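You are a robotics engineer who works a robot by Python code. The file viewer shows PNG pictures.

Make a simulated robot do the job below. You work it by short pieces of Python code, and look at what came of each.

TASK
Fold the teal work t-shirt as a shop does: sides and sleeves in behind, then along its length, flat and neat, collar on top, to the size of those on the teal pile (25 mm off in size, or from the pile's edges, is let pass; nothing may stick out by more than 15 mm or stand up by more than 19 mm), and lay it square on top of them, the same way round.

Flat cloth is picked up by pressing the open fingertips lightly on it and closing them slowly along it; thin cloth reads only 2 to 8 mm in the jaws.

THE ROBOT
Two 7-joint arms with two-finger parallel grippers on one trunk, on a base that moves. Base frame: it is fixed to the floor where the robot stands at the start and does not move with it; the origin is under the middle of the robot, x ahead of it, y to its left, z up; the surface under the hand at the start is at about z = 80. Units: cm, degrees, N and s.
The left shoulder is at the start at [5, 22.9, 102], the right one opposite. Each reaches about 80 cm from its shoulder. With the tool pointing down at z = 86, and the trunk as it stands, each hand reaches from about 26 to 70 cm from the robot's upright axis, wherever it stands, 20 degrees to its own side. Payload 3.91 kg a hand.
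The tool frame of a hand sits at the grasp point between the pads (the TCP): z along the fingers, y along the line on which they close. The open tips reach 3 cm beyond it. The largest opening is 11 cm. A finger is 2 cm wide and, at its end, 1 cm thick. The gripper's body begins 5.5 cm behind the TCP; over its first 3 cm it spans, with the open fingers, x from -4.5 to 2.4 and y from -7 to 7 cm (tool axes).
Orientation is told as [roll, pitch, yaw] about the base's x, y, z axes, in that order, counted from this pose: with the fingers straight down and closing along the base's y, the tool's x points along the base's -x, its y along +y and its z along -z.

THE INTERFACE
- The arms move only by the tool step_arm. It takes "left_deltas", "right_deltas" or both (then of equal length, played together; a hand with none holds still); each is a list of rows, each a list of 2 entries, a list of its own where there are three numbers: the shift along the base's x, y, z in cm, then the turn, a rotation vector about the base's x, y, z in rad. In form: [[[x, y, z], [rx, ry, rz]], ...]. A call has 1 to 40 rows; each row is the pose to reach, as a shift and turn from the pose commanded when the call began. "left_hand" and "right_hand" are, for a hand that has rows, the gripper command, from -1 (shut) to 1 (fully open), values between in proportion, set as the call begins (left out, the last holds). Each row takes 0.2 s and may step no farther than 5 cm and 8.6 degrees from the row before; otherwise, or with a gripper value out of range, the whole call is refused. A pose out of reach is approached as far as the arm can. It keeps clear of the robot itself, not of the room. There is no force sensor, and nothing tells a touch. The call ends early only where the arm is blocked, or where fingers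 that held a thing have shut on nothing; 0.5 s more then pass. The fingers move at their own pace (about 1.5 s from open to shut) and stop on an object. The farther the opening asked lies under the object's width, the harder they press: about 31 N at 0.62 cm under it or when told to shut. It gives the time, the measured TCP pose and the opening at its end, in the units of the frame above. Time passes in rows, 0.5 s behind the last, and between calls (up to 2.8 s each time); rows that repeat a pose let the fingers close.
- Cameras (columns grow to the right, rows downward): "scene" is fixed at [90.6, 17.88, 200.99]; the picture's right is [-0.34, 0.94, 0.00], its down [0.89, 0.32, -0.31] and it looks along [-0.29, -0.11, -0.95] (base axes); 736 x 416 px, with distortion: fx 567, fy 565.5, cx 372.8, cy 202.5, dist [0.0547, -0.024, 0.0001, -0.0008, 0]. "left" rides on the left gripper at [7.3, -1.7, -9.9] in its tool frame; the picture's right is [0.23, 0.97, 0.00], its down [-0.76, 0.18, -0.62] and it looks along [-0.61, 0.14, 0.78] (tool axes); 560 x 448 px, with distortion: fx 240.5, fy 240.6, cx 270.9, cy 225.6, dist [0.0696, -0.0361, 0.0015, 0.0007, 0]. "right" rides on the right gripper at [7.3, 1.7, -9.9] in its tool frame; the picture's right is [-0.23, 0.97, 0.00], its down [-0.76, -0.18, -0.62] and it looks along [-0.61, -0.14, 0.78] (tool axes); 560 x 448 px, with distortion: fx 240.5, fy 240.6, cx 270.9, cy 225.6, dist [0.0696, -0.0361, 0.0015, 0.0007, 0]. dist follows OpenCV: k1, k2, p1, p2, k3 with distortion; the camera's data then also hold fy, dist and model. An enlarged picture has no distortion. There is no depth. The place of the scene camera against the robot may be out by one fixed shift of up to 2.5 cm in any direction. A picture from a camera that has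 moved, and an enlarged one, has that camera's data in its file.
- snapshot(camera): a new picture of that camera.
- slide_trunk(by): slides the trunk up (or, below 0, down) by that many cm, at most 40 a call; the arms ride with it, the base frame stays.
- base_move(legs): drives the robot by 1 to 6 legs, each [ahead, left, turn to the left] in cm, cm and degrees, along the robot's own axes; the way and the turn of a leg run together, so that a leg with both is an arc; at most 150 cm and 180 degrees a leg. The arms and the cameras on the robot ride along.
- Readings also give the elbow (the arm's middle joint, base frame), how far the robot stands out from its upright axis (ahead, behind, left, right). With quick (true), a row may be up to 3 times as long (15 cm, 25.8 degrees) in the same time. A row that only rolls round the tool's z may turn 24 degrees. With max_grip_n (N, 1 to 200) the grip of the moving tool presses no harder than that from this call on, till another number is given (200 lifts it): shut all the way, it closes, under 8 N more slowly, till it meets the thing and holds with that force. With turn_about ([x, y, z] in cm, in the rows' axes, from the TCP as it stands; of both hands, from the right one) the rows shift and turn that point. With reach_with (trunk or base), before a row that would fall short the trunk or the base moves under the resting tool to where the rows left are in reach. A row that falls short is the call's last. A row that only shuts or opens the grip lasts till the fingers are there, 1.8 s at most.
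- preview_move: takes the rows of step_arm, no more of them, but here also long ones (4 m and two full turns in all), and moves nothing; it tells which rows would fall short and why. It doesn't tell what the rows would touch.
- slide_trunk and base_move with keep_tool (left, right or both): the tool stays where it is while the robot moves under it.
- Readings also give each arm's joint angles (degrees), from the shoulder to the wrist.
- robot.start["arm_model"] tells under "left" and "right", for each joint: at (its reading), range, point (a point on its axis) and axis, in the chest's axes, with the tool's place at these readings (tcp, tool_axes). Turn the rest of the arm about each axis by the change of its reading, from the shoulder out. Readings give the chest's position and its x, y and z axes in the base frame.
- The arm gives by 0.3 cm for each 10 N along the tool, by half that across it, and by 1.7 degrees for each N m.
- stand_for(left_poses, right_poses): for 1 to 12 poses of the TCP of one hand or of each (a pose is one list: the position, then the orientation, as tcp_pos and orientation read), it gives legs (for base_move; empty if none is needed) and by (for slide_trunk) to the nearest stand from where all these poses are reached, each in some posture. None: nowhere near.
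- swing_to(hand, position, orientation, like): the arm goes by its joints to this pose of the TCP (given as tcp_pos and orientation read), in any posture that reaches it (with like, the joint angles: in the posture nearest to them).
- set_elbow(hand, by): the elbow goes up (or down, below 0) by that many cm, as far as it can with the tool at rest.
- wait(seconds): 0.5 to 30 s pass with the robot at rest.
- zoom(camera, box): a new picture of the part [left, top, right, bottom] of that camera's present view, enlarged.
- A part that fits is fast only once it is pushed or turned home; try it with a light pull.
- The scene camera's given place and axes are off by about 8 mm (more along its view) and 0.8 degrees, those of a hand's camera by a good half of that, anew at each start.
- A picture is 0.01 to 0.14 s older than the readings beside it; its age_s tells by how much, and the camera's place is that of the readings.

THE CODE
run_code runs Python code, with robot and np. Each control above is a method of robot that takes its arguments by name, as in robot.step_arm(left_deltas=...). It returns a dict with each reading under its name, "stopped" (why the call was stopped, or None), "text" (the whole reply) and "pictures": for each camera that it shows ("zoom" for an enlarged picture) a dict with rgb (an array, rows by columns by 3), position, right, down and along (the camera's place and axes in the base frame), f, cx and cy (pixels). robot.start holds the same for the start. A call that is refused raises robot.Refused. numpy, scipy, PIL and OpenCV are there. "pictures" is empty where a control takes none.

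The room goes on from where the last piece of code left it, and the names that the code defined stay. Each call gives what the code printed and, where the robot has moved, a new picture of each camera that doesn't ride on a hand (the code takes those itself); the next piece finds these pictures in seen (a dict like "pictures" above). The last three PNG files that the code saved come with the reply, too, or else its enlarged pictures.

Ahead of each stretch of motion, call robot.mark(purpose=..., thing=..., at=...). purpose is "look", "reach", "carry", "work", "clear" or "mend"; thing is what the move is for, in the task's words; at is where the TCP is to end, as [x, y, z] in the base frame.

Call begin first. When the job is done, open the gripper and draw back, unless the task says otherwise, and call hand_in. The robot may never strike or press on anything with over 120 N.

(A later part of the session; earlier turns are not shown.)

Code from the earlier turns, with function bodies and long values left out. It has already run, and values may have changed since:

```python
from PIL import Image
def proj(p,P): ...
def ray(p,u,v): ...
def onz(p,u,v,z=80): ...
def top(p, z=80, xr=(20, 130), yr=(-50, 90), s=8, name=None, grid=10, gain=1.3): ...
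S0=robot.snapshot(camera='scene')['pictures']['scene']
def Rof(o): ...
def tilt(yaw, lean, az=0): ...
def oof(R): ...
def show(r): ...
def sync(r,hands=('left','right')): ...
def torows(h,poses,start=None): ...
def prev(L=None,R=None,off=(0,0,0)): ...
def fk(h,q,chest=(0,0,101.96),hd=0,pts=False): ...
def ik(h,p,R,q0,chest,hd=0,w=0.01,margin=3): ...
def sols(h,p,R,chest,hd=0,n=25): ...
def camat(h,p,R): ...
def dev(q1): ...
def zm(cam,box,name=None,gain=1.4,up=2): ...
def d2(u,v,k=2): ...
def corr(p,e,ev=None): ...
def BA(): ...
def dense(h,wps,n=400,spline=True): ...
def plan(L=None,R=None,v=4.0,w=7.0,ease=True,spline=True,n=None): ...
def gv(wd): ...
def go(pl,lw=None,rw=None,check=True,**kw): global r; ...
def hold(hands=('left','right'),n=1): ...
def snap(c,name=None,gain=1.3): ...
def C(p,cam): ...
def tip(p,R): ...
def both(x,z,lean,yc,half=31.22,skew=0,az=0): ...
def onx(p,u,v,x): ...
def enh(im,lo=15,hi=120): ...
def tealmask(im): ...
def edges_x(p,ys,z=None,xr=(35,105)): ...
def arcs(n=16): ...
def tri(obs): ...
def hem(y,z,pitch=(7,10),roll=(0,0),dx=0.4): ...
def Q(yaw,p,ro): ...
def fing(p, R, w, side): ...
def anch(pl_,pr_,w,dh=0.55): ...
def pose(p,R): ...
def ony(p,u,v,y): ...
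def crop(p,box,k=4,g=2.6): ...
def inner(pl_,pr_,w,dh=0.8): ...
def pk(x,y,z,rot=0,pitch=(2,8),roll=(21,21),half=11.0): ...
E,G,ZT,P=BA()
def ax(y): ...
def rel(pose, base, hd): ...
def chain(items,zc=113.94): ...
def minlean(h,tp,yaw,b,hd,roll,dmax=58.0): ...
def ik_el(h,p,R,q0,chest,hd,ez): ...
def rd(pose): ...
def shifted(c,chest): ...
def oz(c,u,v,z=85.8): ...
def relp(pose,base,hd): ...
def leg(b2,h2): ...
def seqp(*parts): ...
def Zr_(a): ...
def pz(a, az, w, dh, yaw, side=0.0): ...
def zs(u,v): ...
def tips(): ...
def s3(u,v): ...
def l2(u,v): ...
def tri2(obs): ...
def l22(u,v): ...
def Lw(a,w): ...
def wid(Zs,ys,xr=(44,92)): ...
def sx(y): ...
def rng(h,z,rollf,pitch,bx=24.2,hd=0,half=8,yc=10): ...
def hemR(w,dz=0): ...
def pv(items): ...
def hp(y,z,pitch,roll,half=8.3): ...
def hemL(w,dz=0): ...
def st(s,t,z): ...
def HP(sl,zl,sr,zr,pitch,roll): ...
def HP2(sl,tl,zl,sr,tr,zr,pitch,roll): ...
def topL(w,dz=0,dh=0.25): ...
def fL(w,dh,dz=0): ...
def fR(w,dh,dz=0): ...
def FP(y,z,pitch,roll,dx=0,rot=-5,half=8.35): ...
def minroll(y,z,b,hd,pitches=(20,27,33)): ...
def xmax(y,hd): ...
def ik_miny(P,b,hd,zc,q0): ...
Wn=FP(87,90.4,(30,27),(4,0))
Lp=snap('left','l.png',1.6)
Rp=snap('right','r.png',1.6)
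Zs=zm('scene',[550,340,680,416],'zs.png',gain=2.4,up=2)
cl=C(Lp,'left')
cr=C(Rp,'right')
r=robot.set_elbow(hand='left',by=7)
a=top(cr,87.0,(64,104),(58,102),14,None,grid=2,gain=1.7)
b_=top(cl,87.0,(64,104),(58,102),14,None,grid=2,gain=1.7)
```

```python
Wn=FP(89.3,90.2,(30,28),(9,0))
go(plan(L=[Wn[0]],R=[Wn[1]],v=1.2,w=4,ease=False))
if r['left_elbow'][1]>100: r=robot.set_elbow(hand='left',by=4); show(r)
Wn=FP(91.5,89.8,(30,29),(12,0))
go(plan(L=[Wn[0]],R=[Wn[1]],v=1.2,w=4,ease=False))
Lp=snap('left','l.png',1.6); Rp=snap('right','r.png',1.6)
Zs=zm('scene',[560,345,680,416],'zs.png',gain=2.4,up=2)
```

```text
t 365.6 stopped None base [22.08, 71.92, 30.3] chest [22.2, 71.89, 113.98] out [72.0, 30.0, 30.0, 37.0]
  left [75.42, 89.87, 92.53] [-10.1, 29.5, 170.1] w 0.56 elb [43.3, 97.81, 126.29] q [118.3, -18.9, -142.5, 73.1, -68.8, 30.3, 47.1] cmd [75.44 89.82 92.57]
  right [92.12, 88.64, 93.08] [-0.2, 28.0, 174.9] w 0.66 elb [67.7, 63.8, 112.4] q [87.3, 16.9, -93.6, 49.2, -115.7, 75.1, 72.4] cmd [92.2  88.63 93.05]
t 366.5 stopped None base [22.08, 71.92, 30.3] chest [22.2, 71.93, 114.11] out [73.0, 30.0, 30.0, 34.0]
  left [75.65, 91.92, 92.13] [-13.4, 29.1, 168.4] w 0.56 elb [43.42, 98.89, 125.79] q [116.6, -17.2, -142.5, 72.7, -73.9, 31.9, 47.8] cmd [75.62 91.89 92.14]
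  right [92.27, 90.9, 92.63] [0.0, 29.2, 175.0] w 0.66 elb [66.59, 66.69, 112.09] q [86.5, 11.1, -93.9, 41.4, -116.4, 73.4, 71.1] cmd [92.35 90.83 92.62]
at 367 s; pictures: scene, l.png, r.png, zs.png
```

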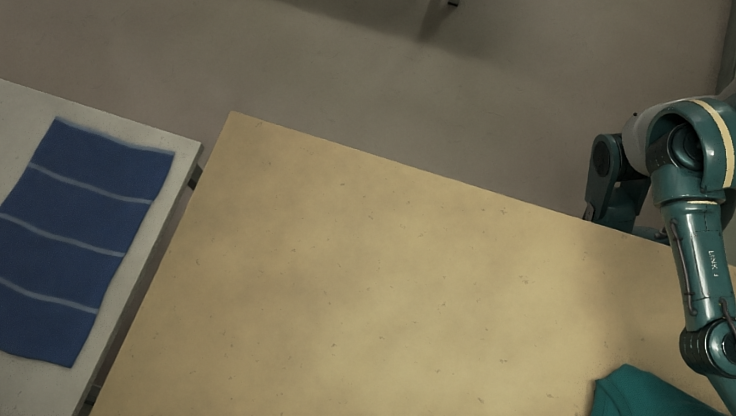

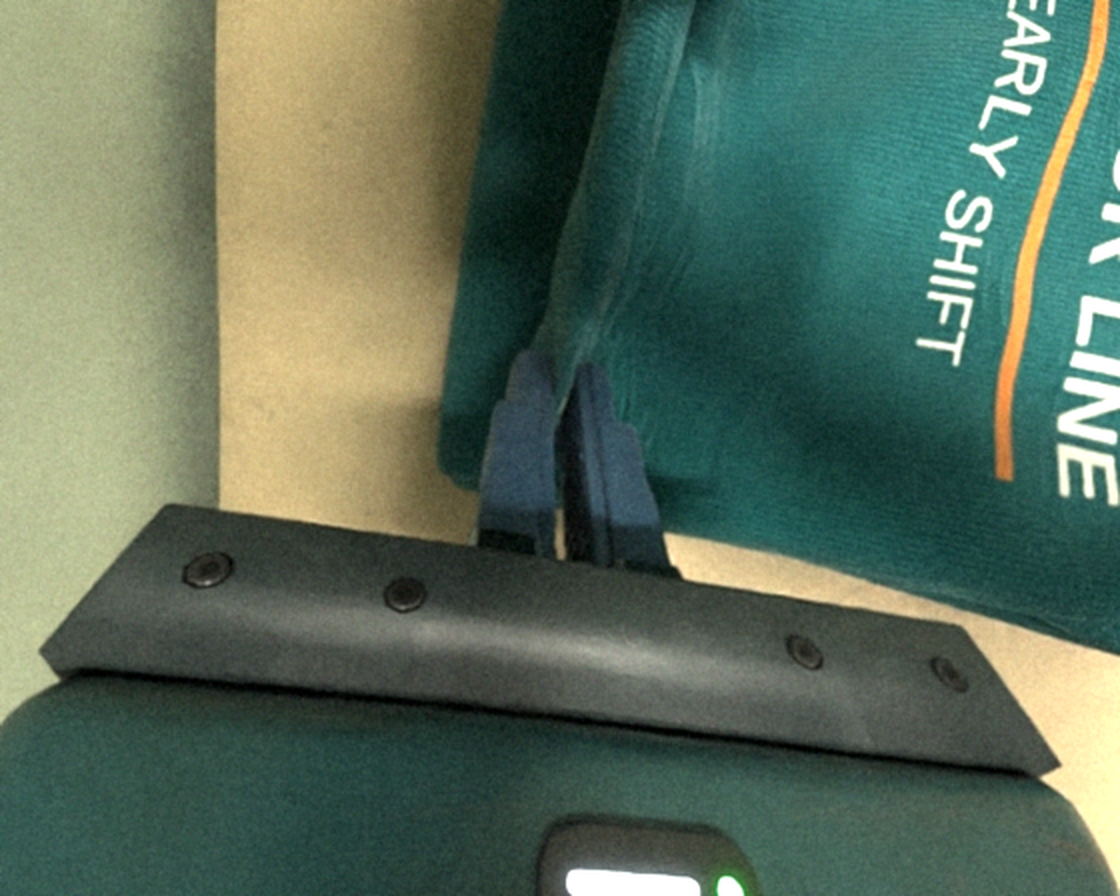

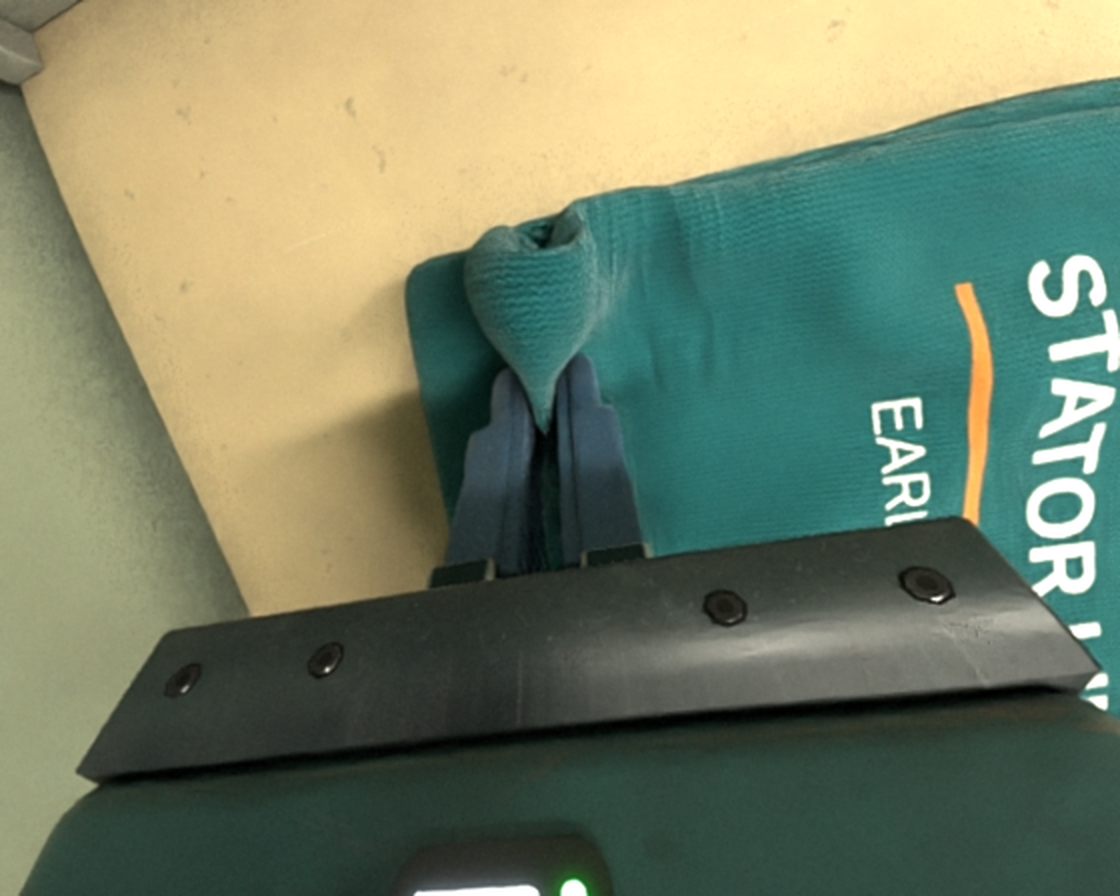

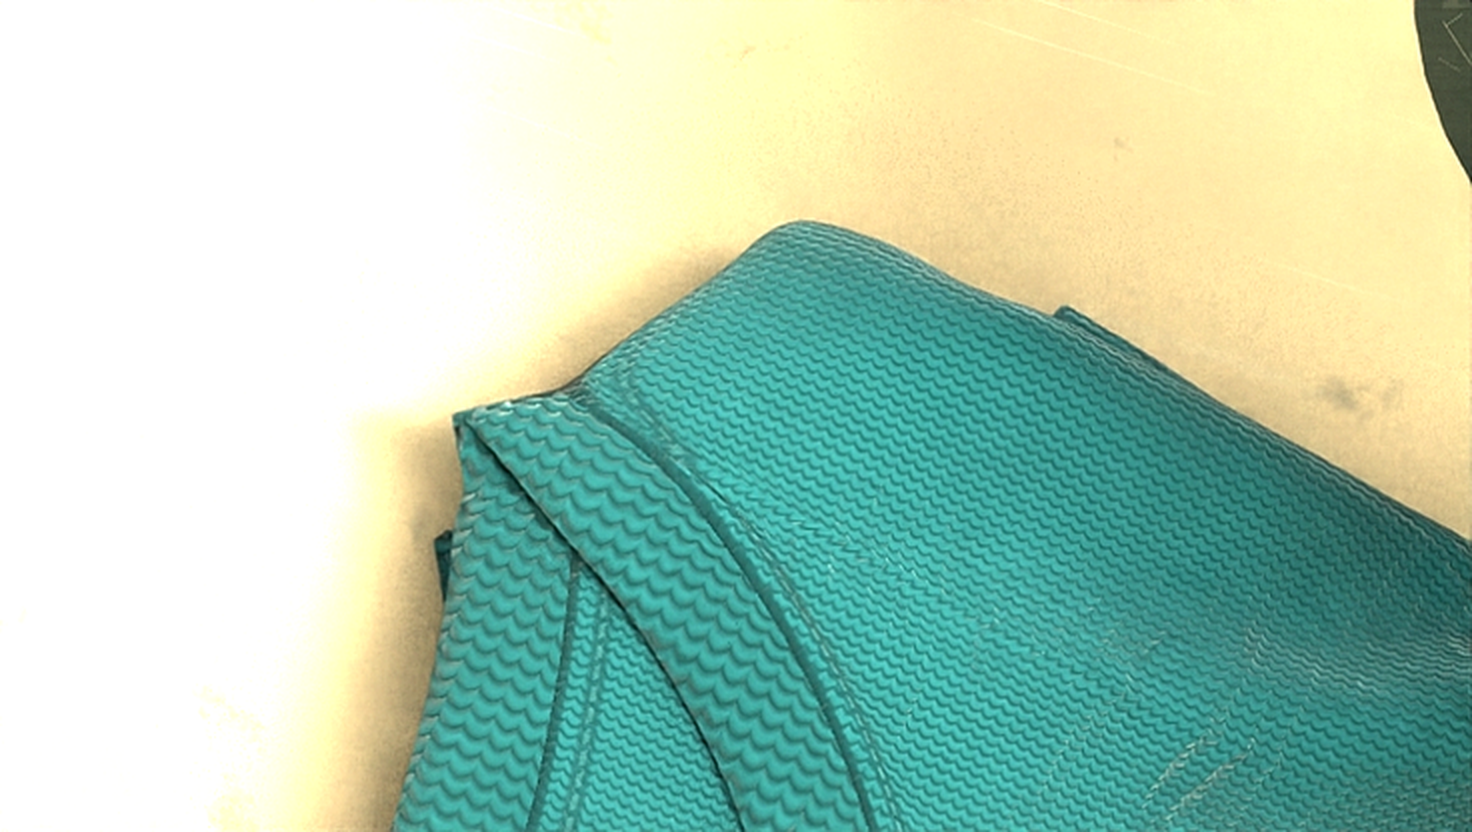

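```python
import time
tips()
```

```text
at 367 s; pictures: none, as the robot has not moved
```

```python
print(tips()); show(r)
Zs=zm('scene',[560,345,680,416],'a.png',gain=1.6,up=1.5)
print(Zs['rgb'].shape)
pL=snap('left','b.png',1.4); pR=snap('right','c.png',1.4)
print(E.keys())
```

```text
{'left': array([77.16, 92.3 , 89.6 ]), 'right': array([93.8, 90.7, 90. ])}
t 366.5 stopped None base [22.08, 71.92, 30.3] chest [22.2, 71.93, 114.11] out [73.0, 30.0, 30.0, 34.0]
  left [75.65, 91.92, 92.13] [-13.4, 29.1, 168.4] w 0.56 elb [43.42, 98.89, 125.79] q [116.6, -17.2, -142.5, 72.7, -73.9, 31.9, 47.8] cmd [75.62 91.89 92.14]
  right [92.27, 90.9, 92.63] [0.0, 29.2, 175.0] w 0.66 elb [66.59, 66.69, 112.09] q [86.5, 11.1, -93.9, 41.4, -116.4, 73.4, 71.1] cmd [92.35 90.83 92.62]
(416, 736, 3)
dict_keys(['scene', 'left', 'right'])
at 367 s; pictures: a.png, b.png, c.png
```

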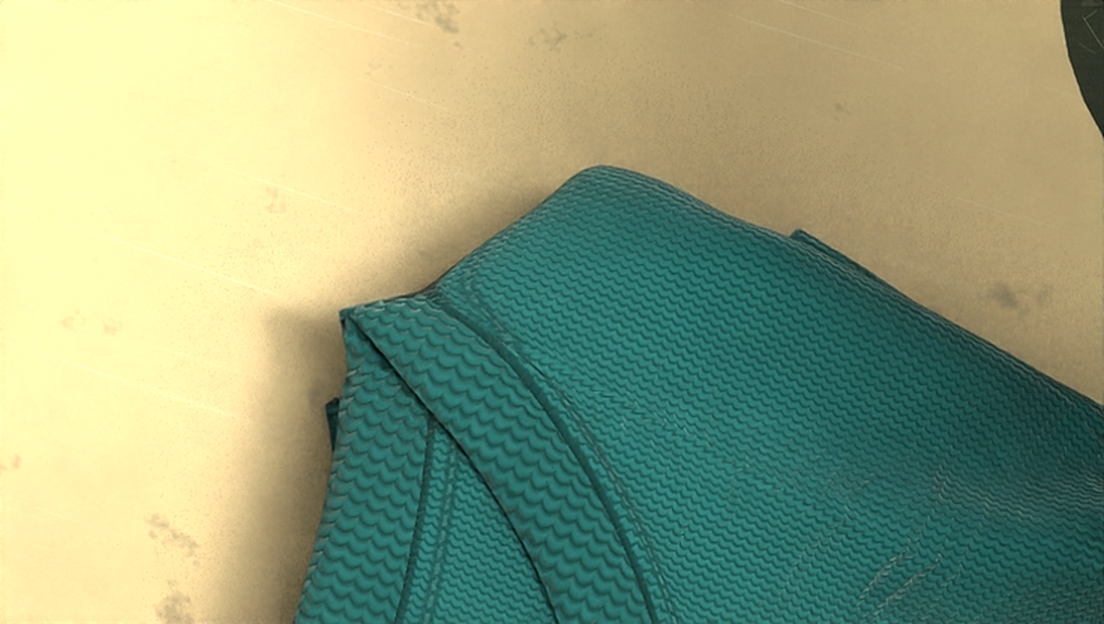

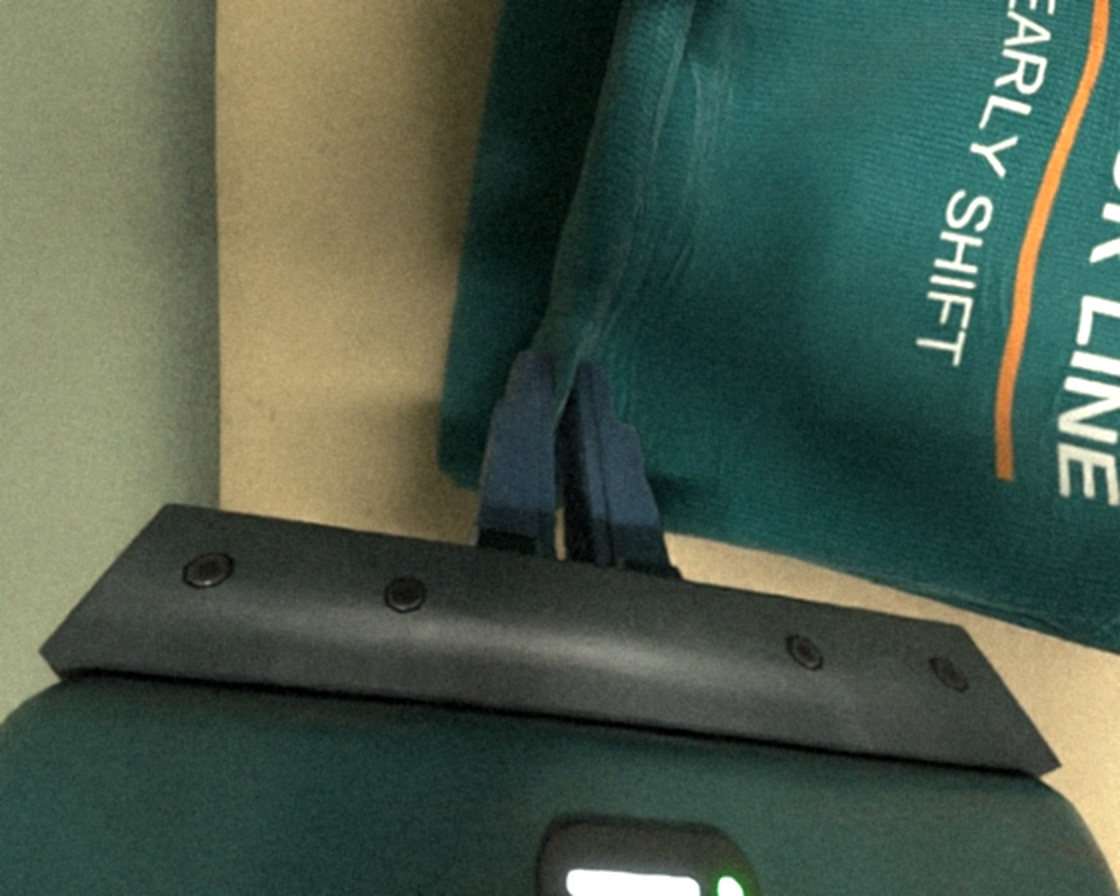

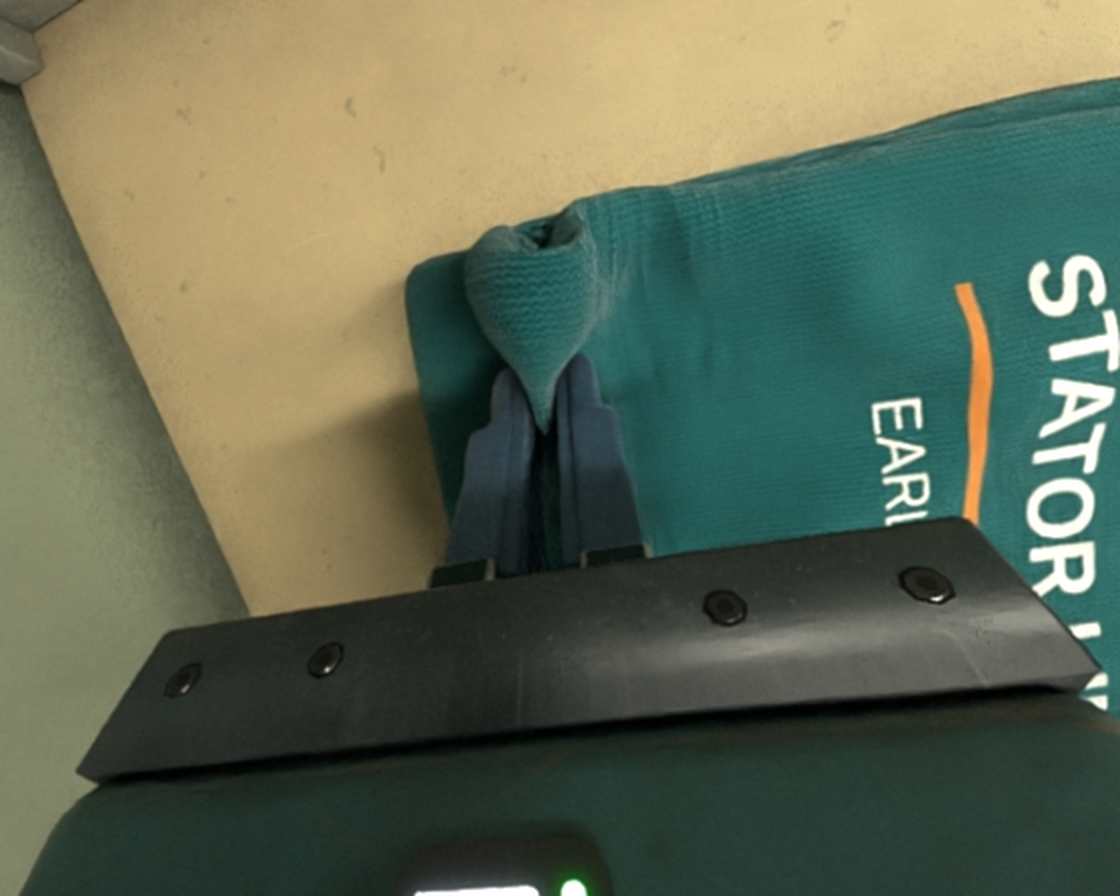

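```python
c=C(Zs,'scene')
for nm,uv,zs in (('neck tip',(343,312),(86,87,88)),('shoulder',(602,167),(85,86,87)),('small corner side',(797,232),(84,85.8,86.3)),('small corner neck',(329,403),(84,85.8,86.3)),('side',(1100,400),(86,87))):
    print(nm,[onz(c,uv[0]/1.5,uv[1]/1.5,z).round(2) for z in zs])
im=top(c,87,(64,84),(54,78),s=40,name='a.png',grid=2,gain=1.6)
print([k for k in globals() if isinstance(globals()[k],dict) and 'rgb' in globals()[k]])
```

```text
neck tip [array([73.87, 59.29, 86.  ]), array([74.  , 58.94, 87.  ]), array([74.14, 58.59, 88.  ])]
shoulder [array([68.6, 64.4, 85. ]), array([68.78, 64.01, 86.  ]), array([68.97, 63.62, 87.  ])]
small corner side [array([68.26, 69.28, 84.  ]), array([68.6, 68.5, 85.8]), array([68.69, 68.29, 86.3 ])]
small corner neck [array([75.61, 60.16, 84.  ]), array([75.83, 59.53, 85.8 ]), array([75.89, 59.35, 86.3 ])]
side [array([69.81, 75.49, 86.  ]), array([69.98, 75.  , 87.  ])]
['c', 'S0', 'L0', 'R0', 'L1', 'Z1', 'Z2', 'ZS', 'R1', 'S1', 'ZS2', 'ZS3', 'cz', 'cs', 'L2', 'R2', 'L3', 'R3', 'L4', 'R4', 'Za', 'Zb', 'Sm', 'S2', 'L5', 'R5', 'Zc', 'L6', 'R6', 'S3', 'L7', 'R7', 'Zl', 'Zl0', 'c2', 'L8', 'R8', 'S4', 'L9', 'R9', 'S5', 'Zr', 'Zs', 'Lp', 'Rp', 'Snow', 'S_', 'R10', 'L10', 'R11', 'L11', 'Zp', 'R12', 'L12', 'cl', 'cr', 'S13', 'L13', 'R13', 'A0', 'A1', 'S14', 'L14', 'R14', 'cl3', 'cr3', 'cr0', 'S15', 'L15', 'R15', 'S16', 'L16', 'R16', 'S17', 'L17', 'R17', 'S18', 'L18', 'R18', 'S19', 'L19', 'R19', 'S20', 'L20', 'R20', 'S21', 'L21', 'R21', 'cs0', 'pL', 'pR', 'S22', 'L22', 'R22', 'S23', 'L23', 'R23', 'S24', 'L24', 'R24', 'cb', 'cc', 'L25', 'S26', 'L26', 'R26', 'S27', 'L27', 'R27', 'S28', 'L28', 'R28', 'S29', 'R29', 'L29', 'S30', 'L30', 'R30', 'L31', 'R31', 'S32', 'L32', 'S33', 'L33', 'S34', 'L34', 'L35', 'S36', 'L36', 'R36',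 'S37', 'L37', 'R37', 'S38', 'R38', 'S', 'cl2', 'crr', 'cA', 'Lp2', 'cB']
at 367 s; pictures: a.png
```

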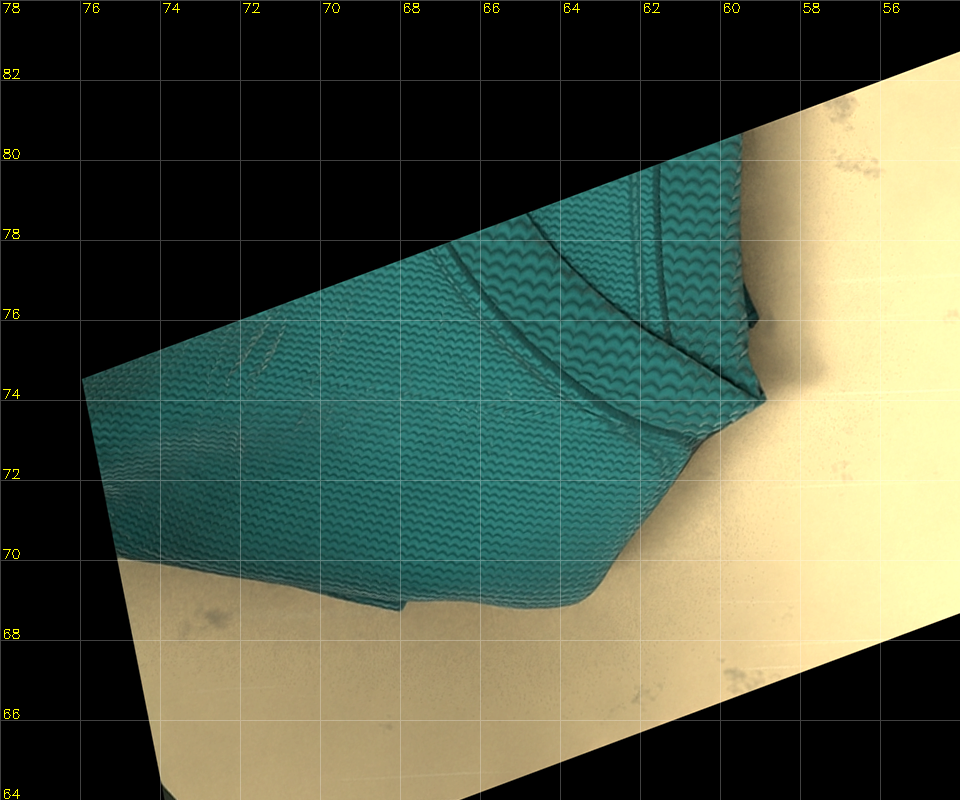

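```python
for k in ['Z1','Z2','ZS','ZS2','ZS3','Za','Zb','Zc','Zl','Zl0','Zr','Zp','A0','A1']:
    p=globals()[k]; print(k,np.round(p['position'],1),np.round(p['along'],2),round(p['f']),round(p['cx']),round(p['cy']))
Snow=snap('scene')
a=top(C(S0,'scene'),85.8,(64,84),(54,78),s=25,grid=2,gain=1.6)
b=top(C(Snow,'scene'),85.8,(64,84),(54,78),s=25,grid=2,gain=1.6)
Image.fromarray(np.hstack([a,b])).save('a.png')
```

```text
Z1 [ 47.2  46.8 118.6] [ 0.55  0.72 -0.43] 620 332 444
Z2 [ 90.6  17.9 201. ] [-0.29 -0.11 -0.95] 4239 -614 -1172
ZS [ 90.6  17.9 201. ] [-0.29 -0.11 -0.95] 2745 -794 -610
ZS2 [ 90.6  17.9 201. ] [-0.29 -0.11 -0.95] 1964 -90 78
ZS3 [ 90.6  17.9 201. ] [-0.29 -0.11 -0.95] 1964 598 372
Za [ 90.6  17.9 201. ] [-0.29 -0.11 -0.95] 2354 -75 73
Zb [75.1 29.5 96.8] [-0.22  0.58 -0.78] 725 253 402
Zc [ 86.1 -22.8  93.4] [ 0.05  0.66 -0.75] 834 266 396
Zl [69.2 42.9 95.3] [-0.48 -0.08 -0.88] 756 252 333
Zl0 [ 82.7  25.2 103. ] [ 0.04  0.6  -0.8 ] 480 5 464
Zr [ 92.2  40.2 113. ] [-0.31  0.2  -0.93] 777 330 431
Zp [ 91.5  16.3 130.2] [-0.34  0.4  -0.85] 751 708 295
A0 [ 64.2  -8.1 202.1] [-0.29 -0.1  -0.95] 567 373 202
A1 [ 60.1 -32.3 202.1] [-0.29 -0.1  -0.95] 1311 -142 214
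at 367 s; pictures: a.png
```

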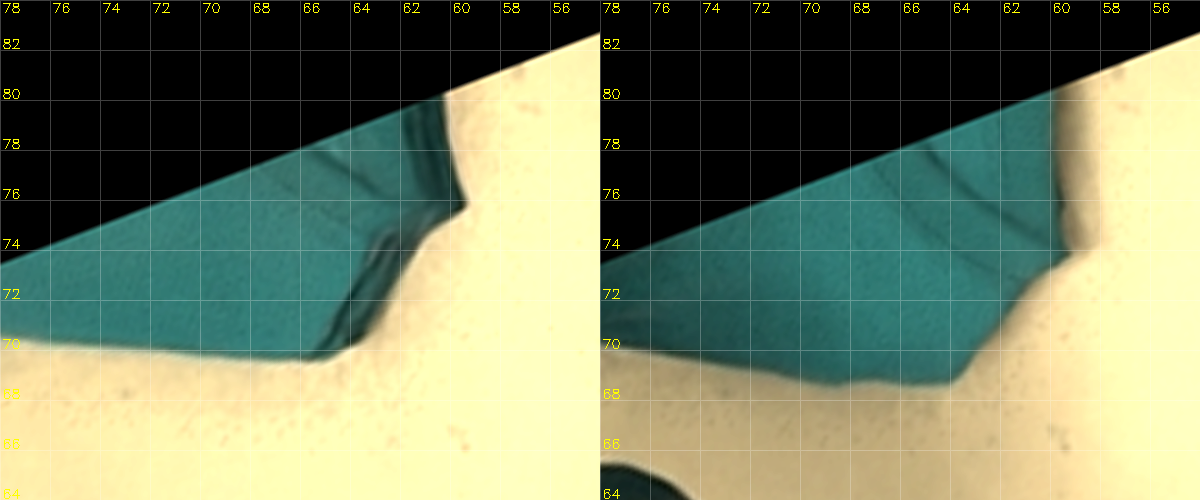

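```python
cl=C(pL,'left'); cr=C(pR,'right')
a=top(cl,86.5,(64,104),(60,102),s=20,grid=2,gain=1.8)
b=top(cr,86.5,(64,104),(60,102),s=20,grid=2,gain=1.5)
Image.fromarray(np.hstack([a,b])).save('a.png')
```

```text
at 367 s; pictures: a.png
```

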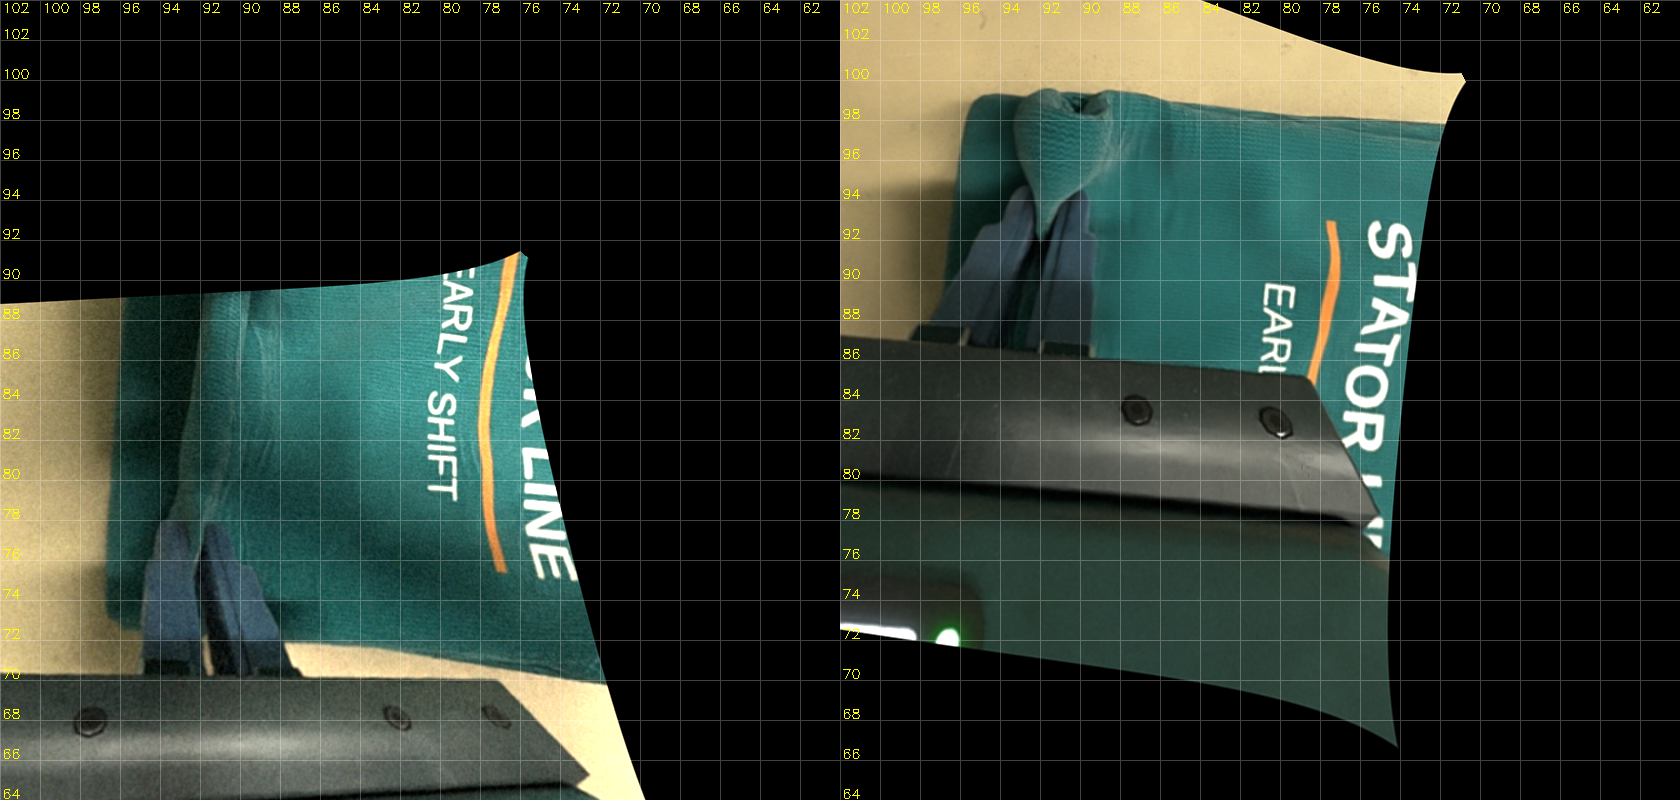

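```python
A=FP(92.6,89.4,(30,29),(12,0)); B=FP(93.45,88.1,(30,29),(12,0))
pl=plan(L=[A[0],B[0]],R=[A[1],B[1]],v=0.8)
print(len(pl['left']), robot.preview_move(left_deltas=torows('left',pl['left']),right_deltas=torows('right',pl['right']))['text'])
robot.mark(purpose='carry',thing='teal work t-shirt',at=[float(x) for x in B[1][0]])
go(pl)
Zs=zm('scene',[560,345,680,416],None)
a=top(C(Zs,'scene'),87,(64,84),(54,78),s=40,name='a.png',grid=2,gain=1.6)
pL=snap('left','b.png',1.6); pR=snap('right','c.png',1.4)
```

```text
6 every row is in reach
t 368.2 stopped None base [22.08, 71.92, 30.3] chest [22.15, 71.92, 114.03] out [74.0, 30.0, 30.0, 30.0]
  left [75.74, 93.87, 90.53] [-13.4, 29.2, 168.4] w 0.59 elb [43.49, 102.7, 122.99] q [109.9, -10.5, -135.8, 72.0, -86.5, 37.0, 49.2] cmd [75.79 93.84 90.44]
  right [92.36, 92.8, 91.14] [0.1, 29.2, 175.0] w 0.7 elb [64.89, 70.0, 111.1] q [84.8, 4.3, -93.8, 30.2, -116.1, 70.6, 67.5] cmd [92.52 92.78 90.92]
at 368 s; pictures: scene, a.png, b.png, c.png
```

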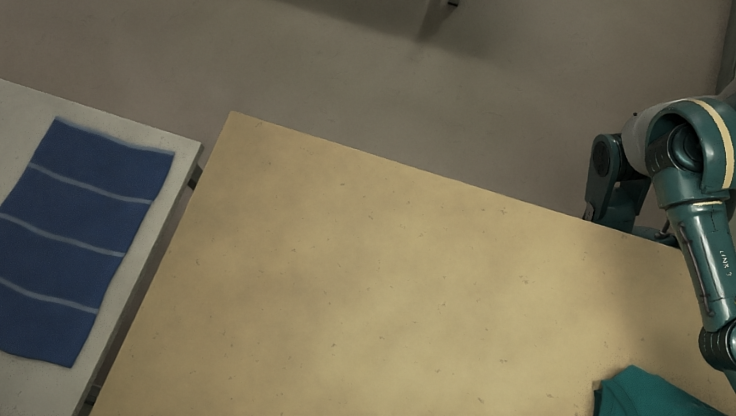

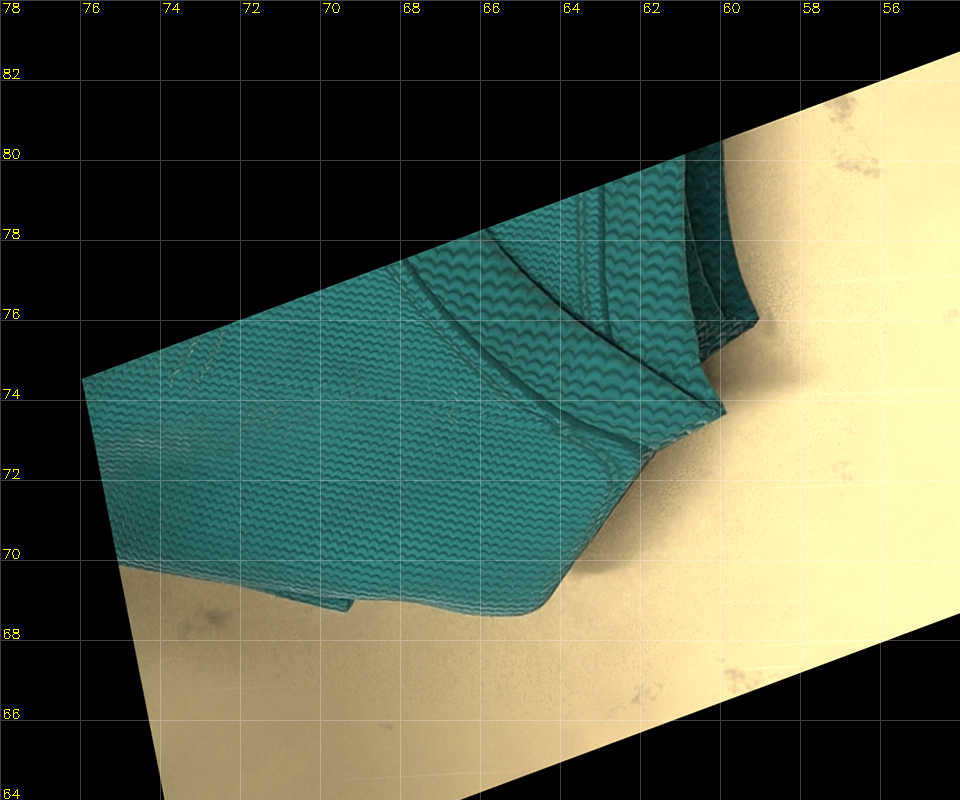

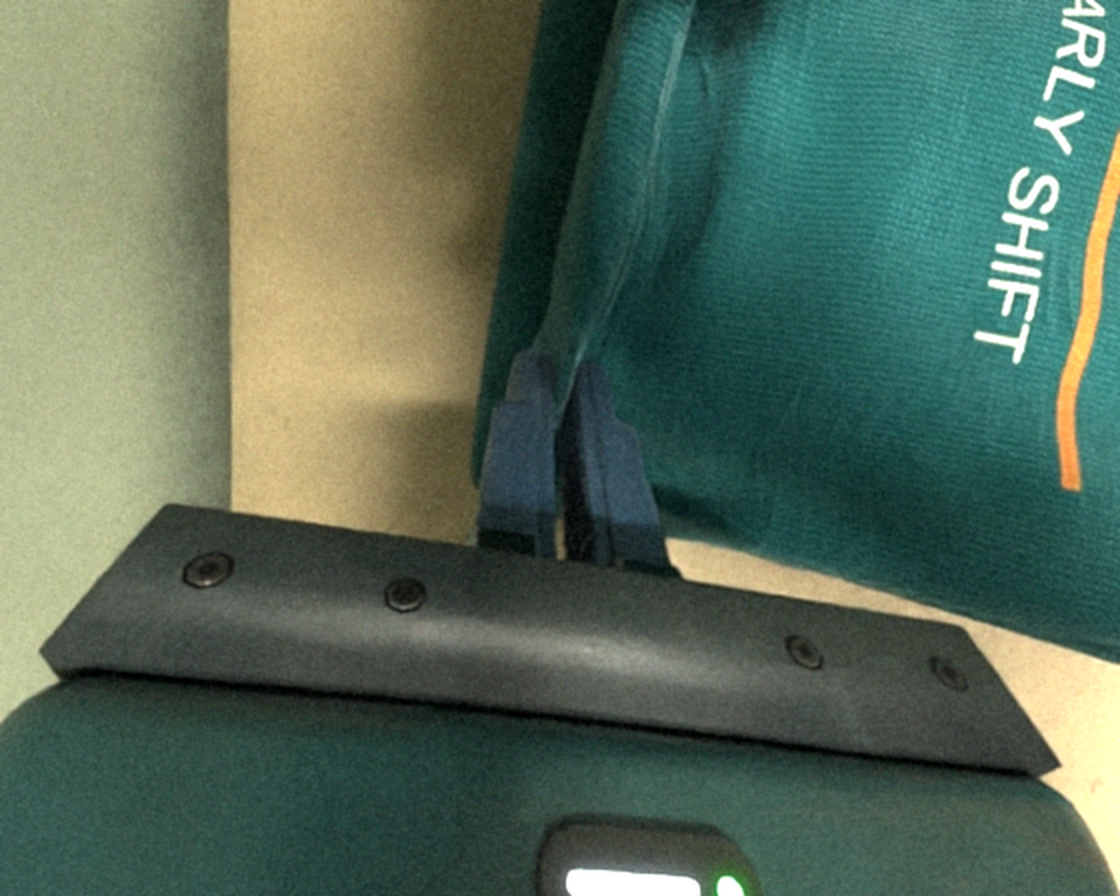

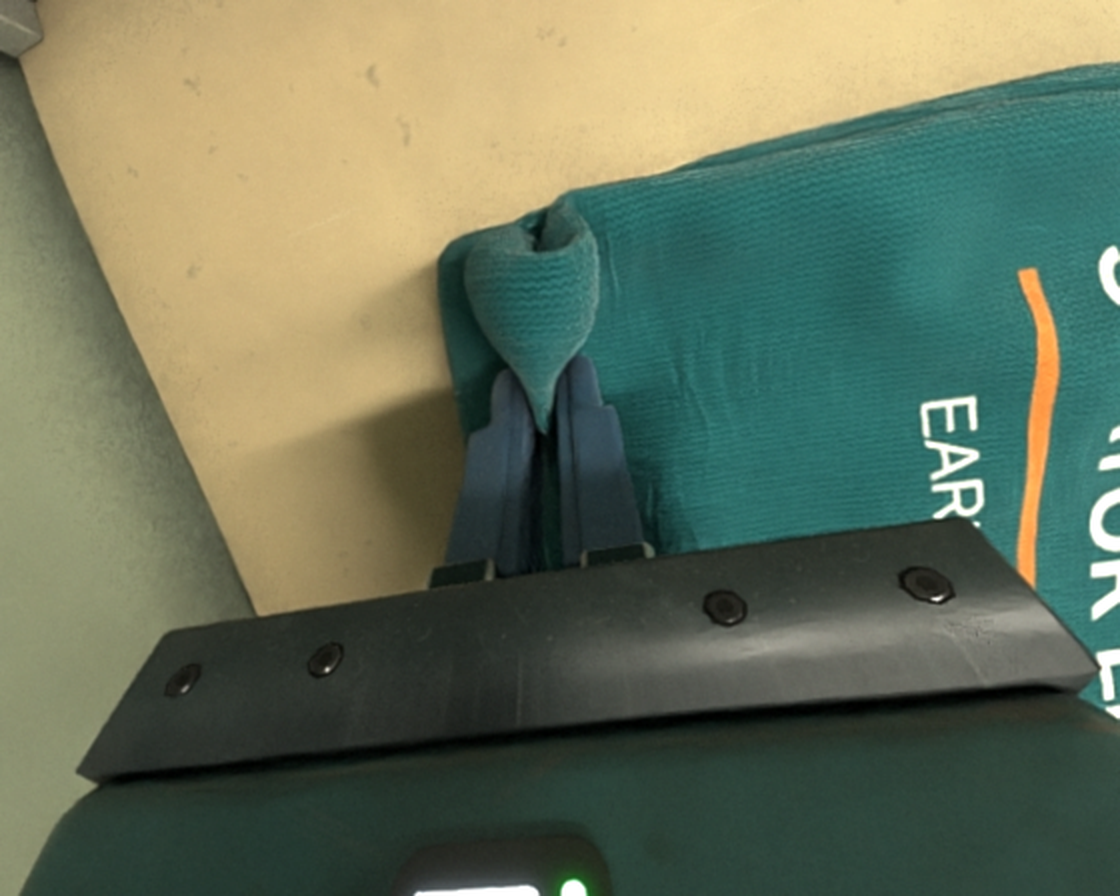

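```python
cl=C(pL,'left'); cr=C(pR,'right')
a=top(cl,87,(64,104),(60,102),s=20,grid=2,gain=1.8)
b=top(cr,87,(64,104),(60,102),s=20,grid=2,gain=1.5)
Image.fromarray(np.hstack([a,b])).save('a.png')
A=FP(95.35,89.15,(30,29),(20,8)); B=FP(97.4,89.4,(30,29),(27,15))
print(prev(L=[A[0],B[0]],R=[A[1],B[1]]))
```

```text
every row is in reach
at 368 s; pictures: scene, a.png
```

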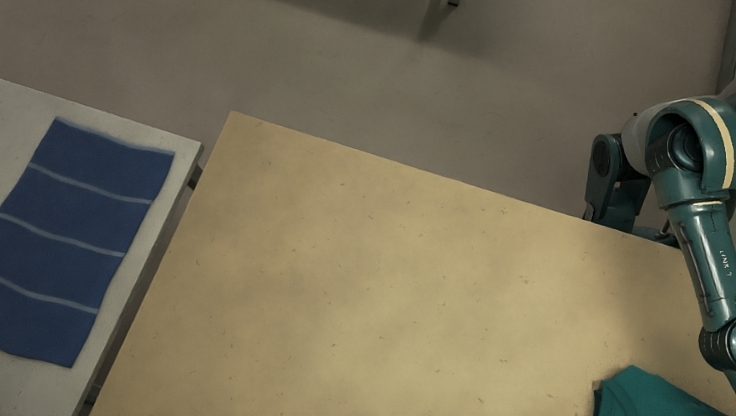

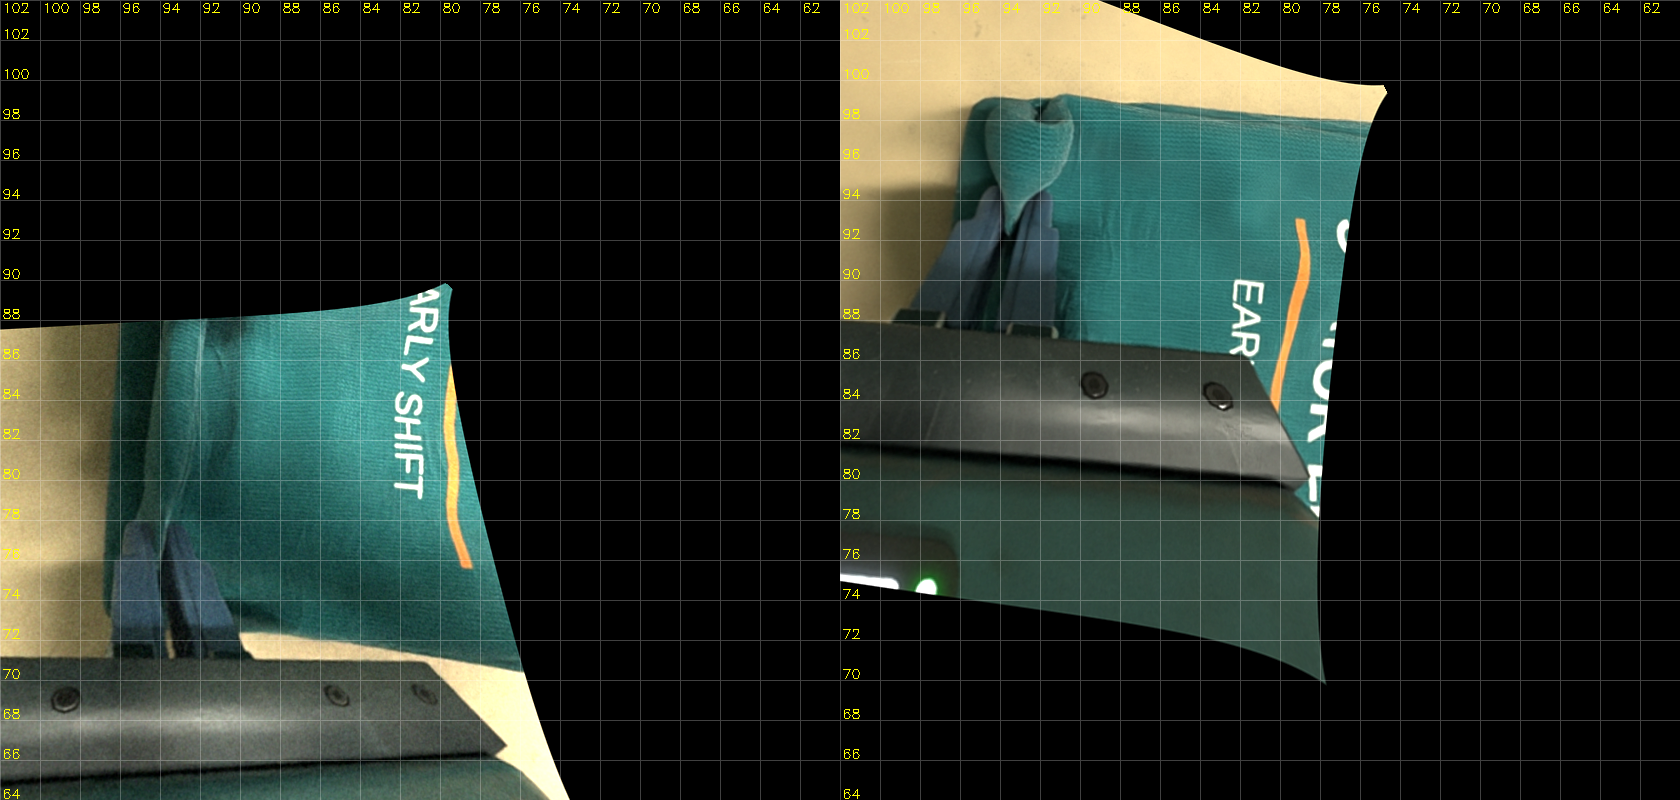

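```python
robot.mark(purpose='clear',thing='teal work t-shirt',at=[float(x) for x in A[1][0]])
r=robot.set_elbow(hand='left',by=4); show(r)
A0_=FP(93.8,88.55,(30,29),(13.5,1.5)); A1_=FP(94.6,88.9,(30,29),(17,5))
pl={'left':[A0_[0],A1_[0],A[0]],'right':[A0_[1],A1_[1],A[1]]}
go(pl,4.5,4.5)
pL=snap('left','b.png',1.6); pR=snap('right','c.png',1.4)
Zs=zm('scene',[560,345,680,416],None)
a=top(C(Zs,'scene'),87,(64,84),(54,78),s=40,name='a.png',grid=2,gain=1.6)
```

```text
t 369.0 stopped None base [22.08, 71.92, 30.3] chest [22.16, 71.91, 114.04] out [74.0, 30.0, 30.0, 30.0]
  left [75.72, 93.82, 90.5] [-13.5, 29.2, 168.3] w 0.59 elb [43.59, 100.21, 124.61] q [113.9, -15.3, -143.6, 72.1, -76.9, 30.7, 47.9] cmd [75.79 93.84 90.44]
  right [92.34, 92.81, 91.11] [0.1, 29.2, 175.0] w 0.7 elb [64.89, 70.0, 111.1] q [84.7, 4.3, -93.8, 30.2, -116.1, 70.6, 67.5] cmd [92.52 92.78 90.92]
t 370.1 stopped None base [22.08, 71.92, 30.3] chest [22.2, 71.95, 114.05] out [76.0, 30.0, 30.0, 31.0]
  left [75.86, 95.48, 91.43] [-23.0, 27.9, 163.8] w 4.48 elb [43.62, 99.9, 124.71] q [114.3, -15.6, -142.8, 72.4, -85.8, 37.0, 51.5] cmd [75.93 95.39 91.39]
  right [92.64, 94.38, 92.05] [-8.9, 28.7, 170.7] w 4.48 elb [65.6, 68.8, 111.29] q [85.0, 6.8, -91.5, 34.0, -115.4, 66.0, 71.0] cmd [92.66 94.32 91.95]
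at 370 s; pictures: scene, b.png, c.png, a.png
```

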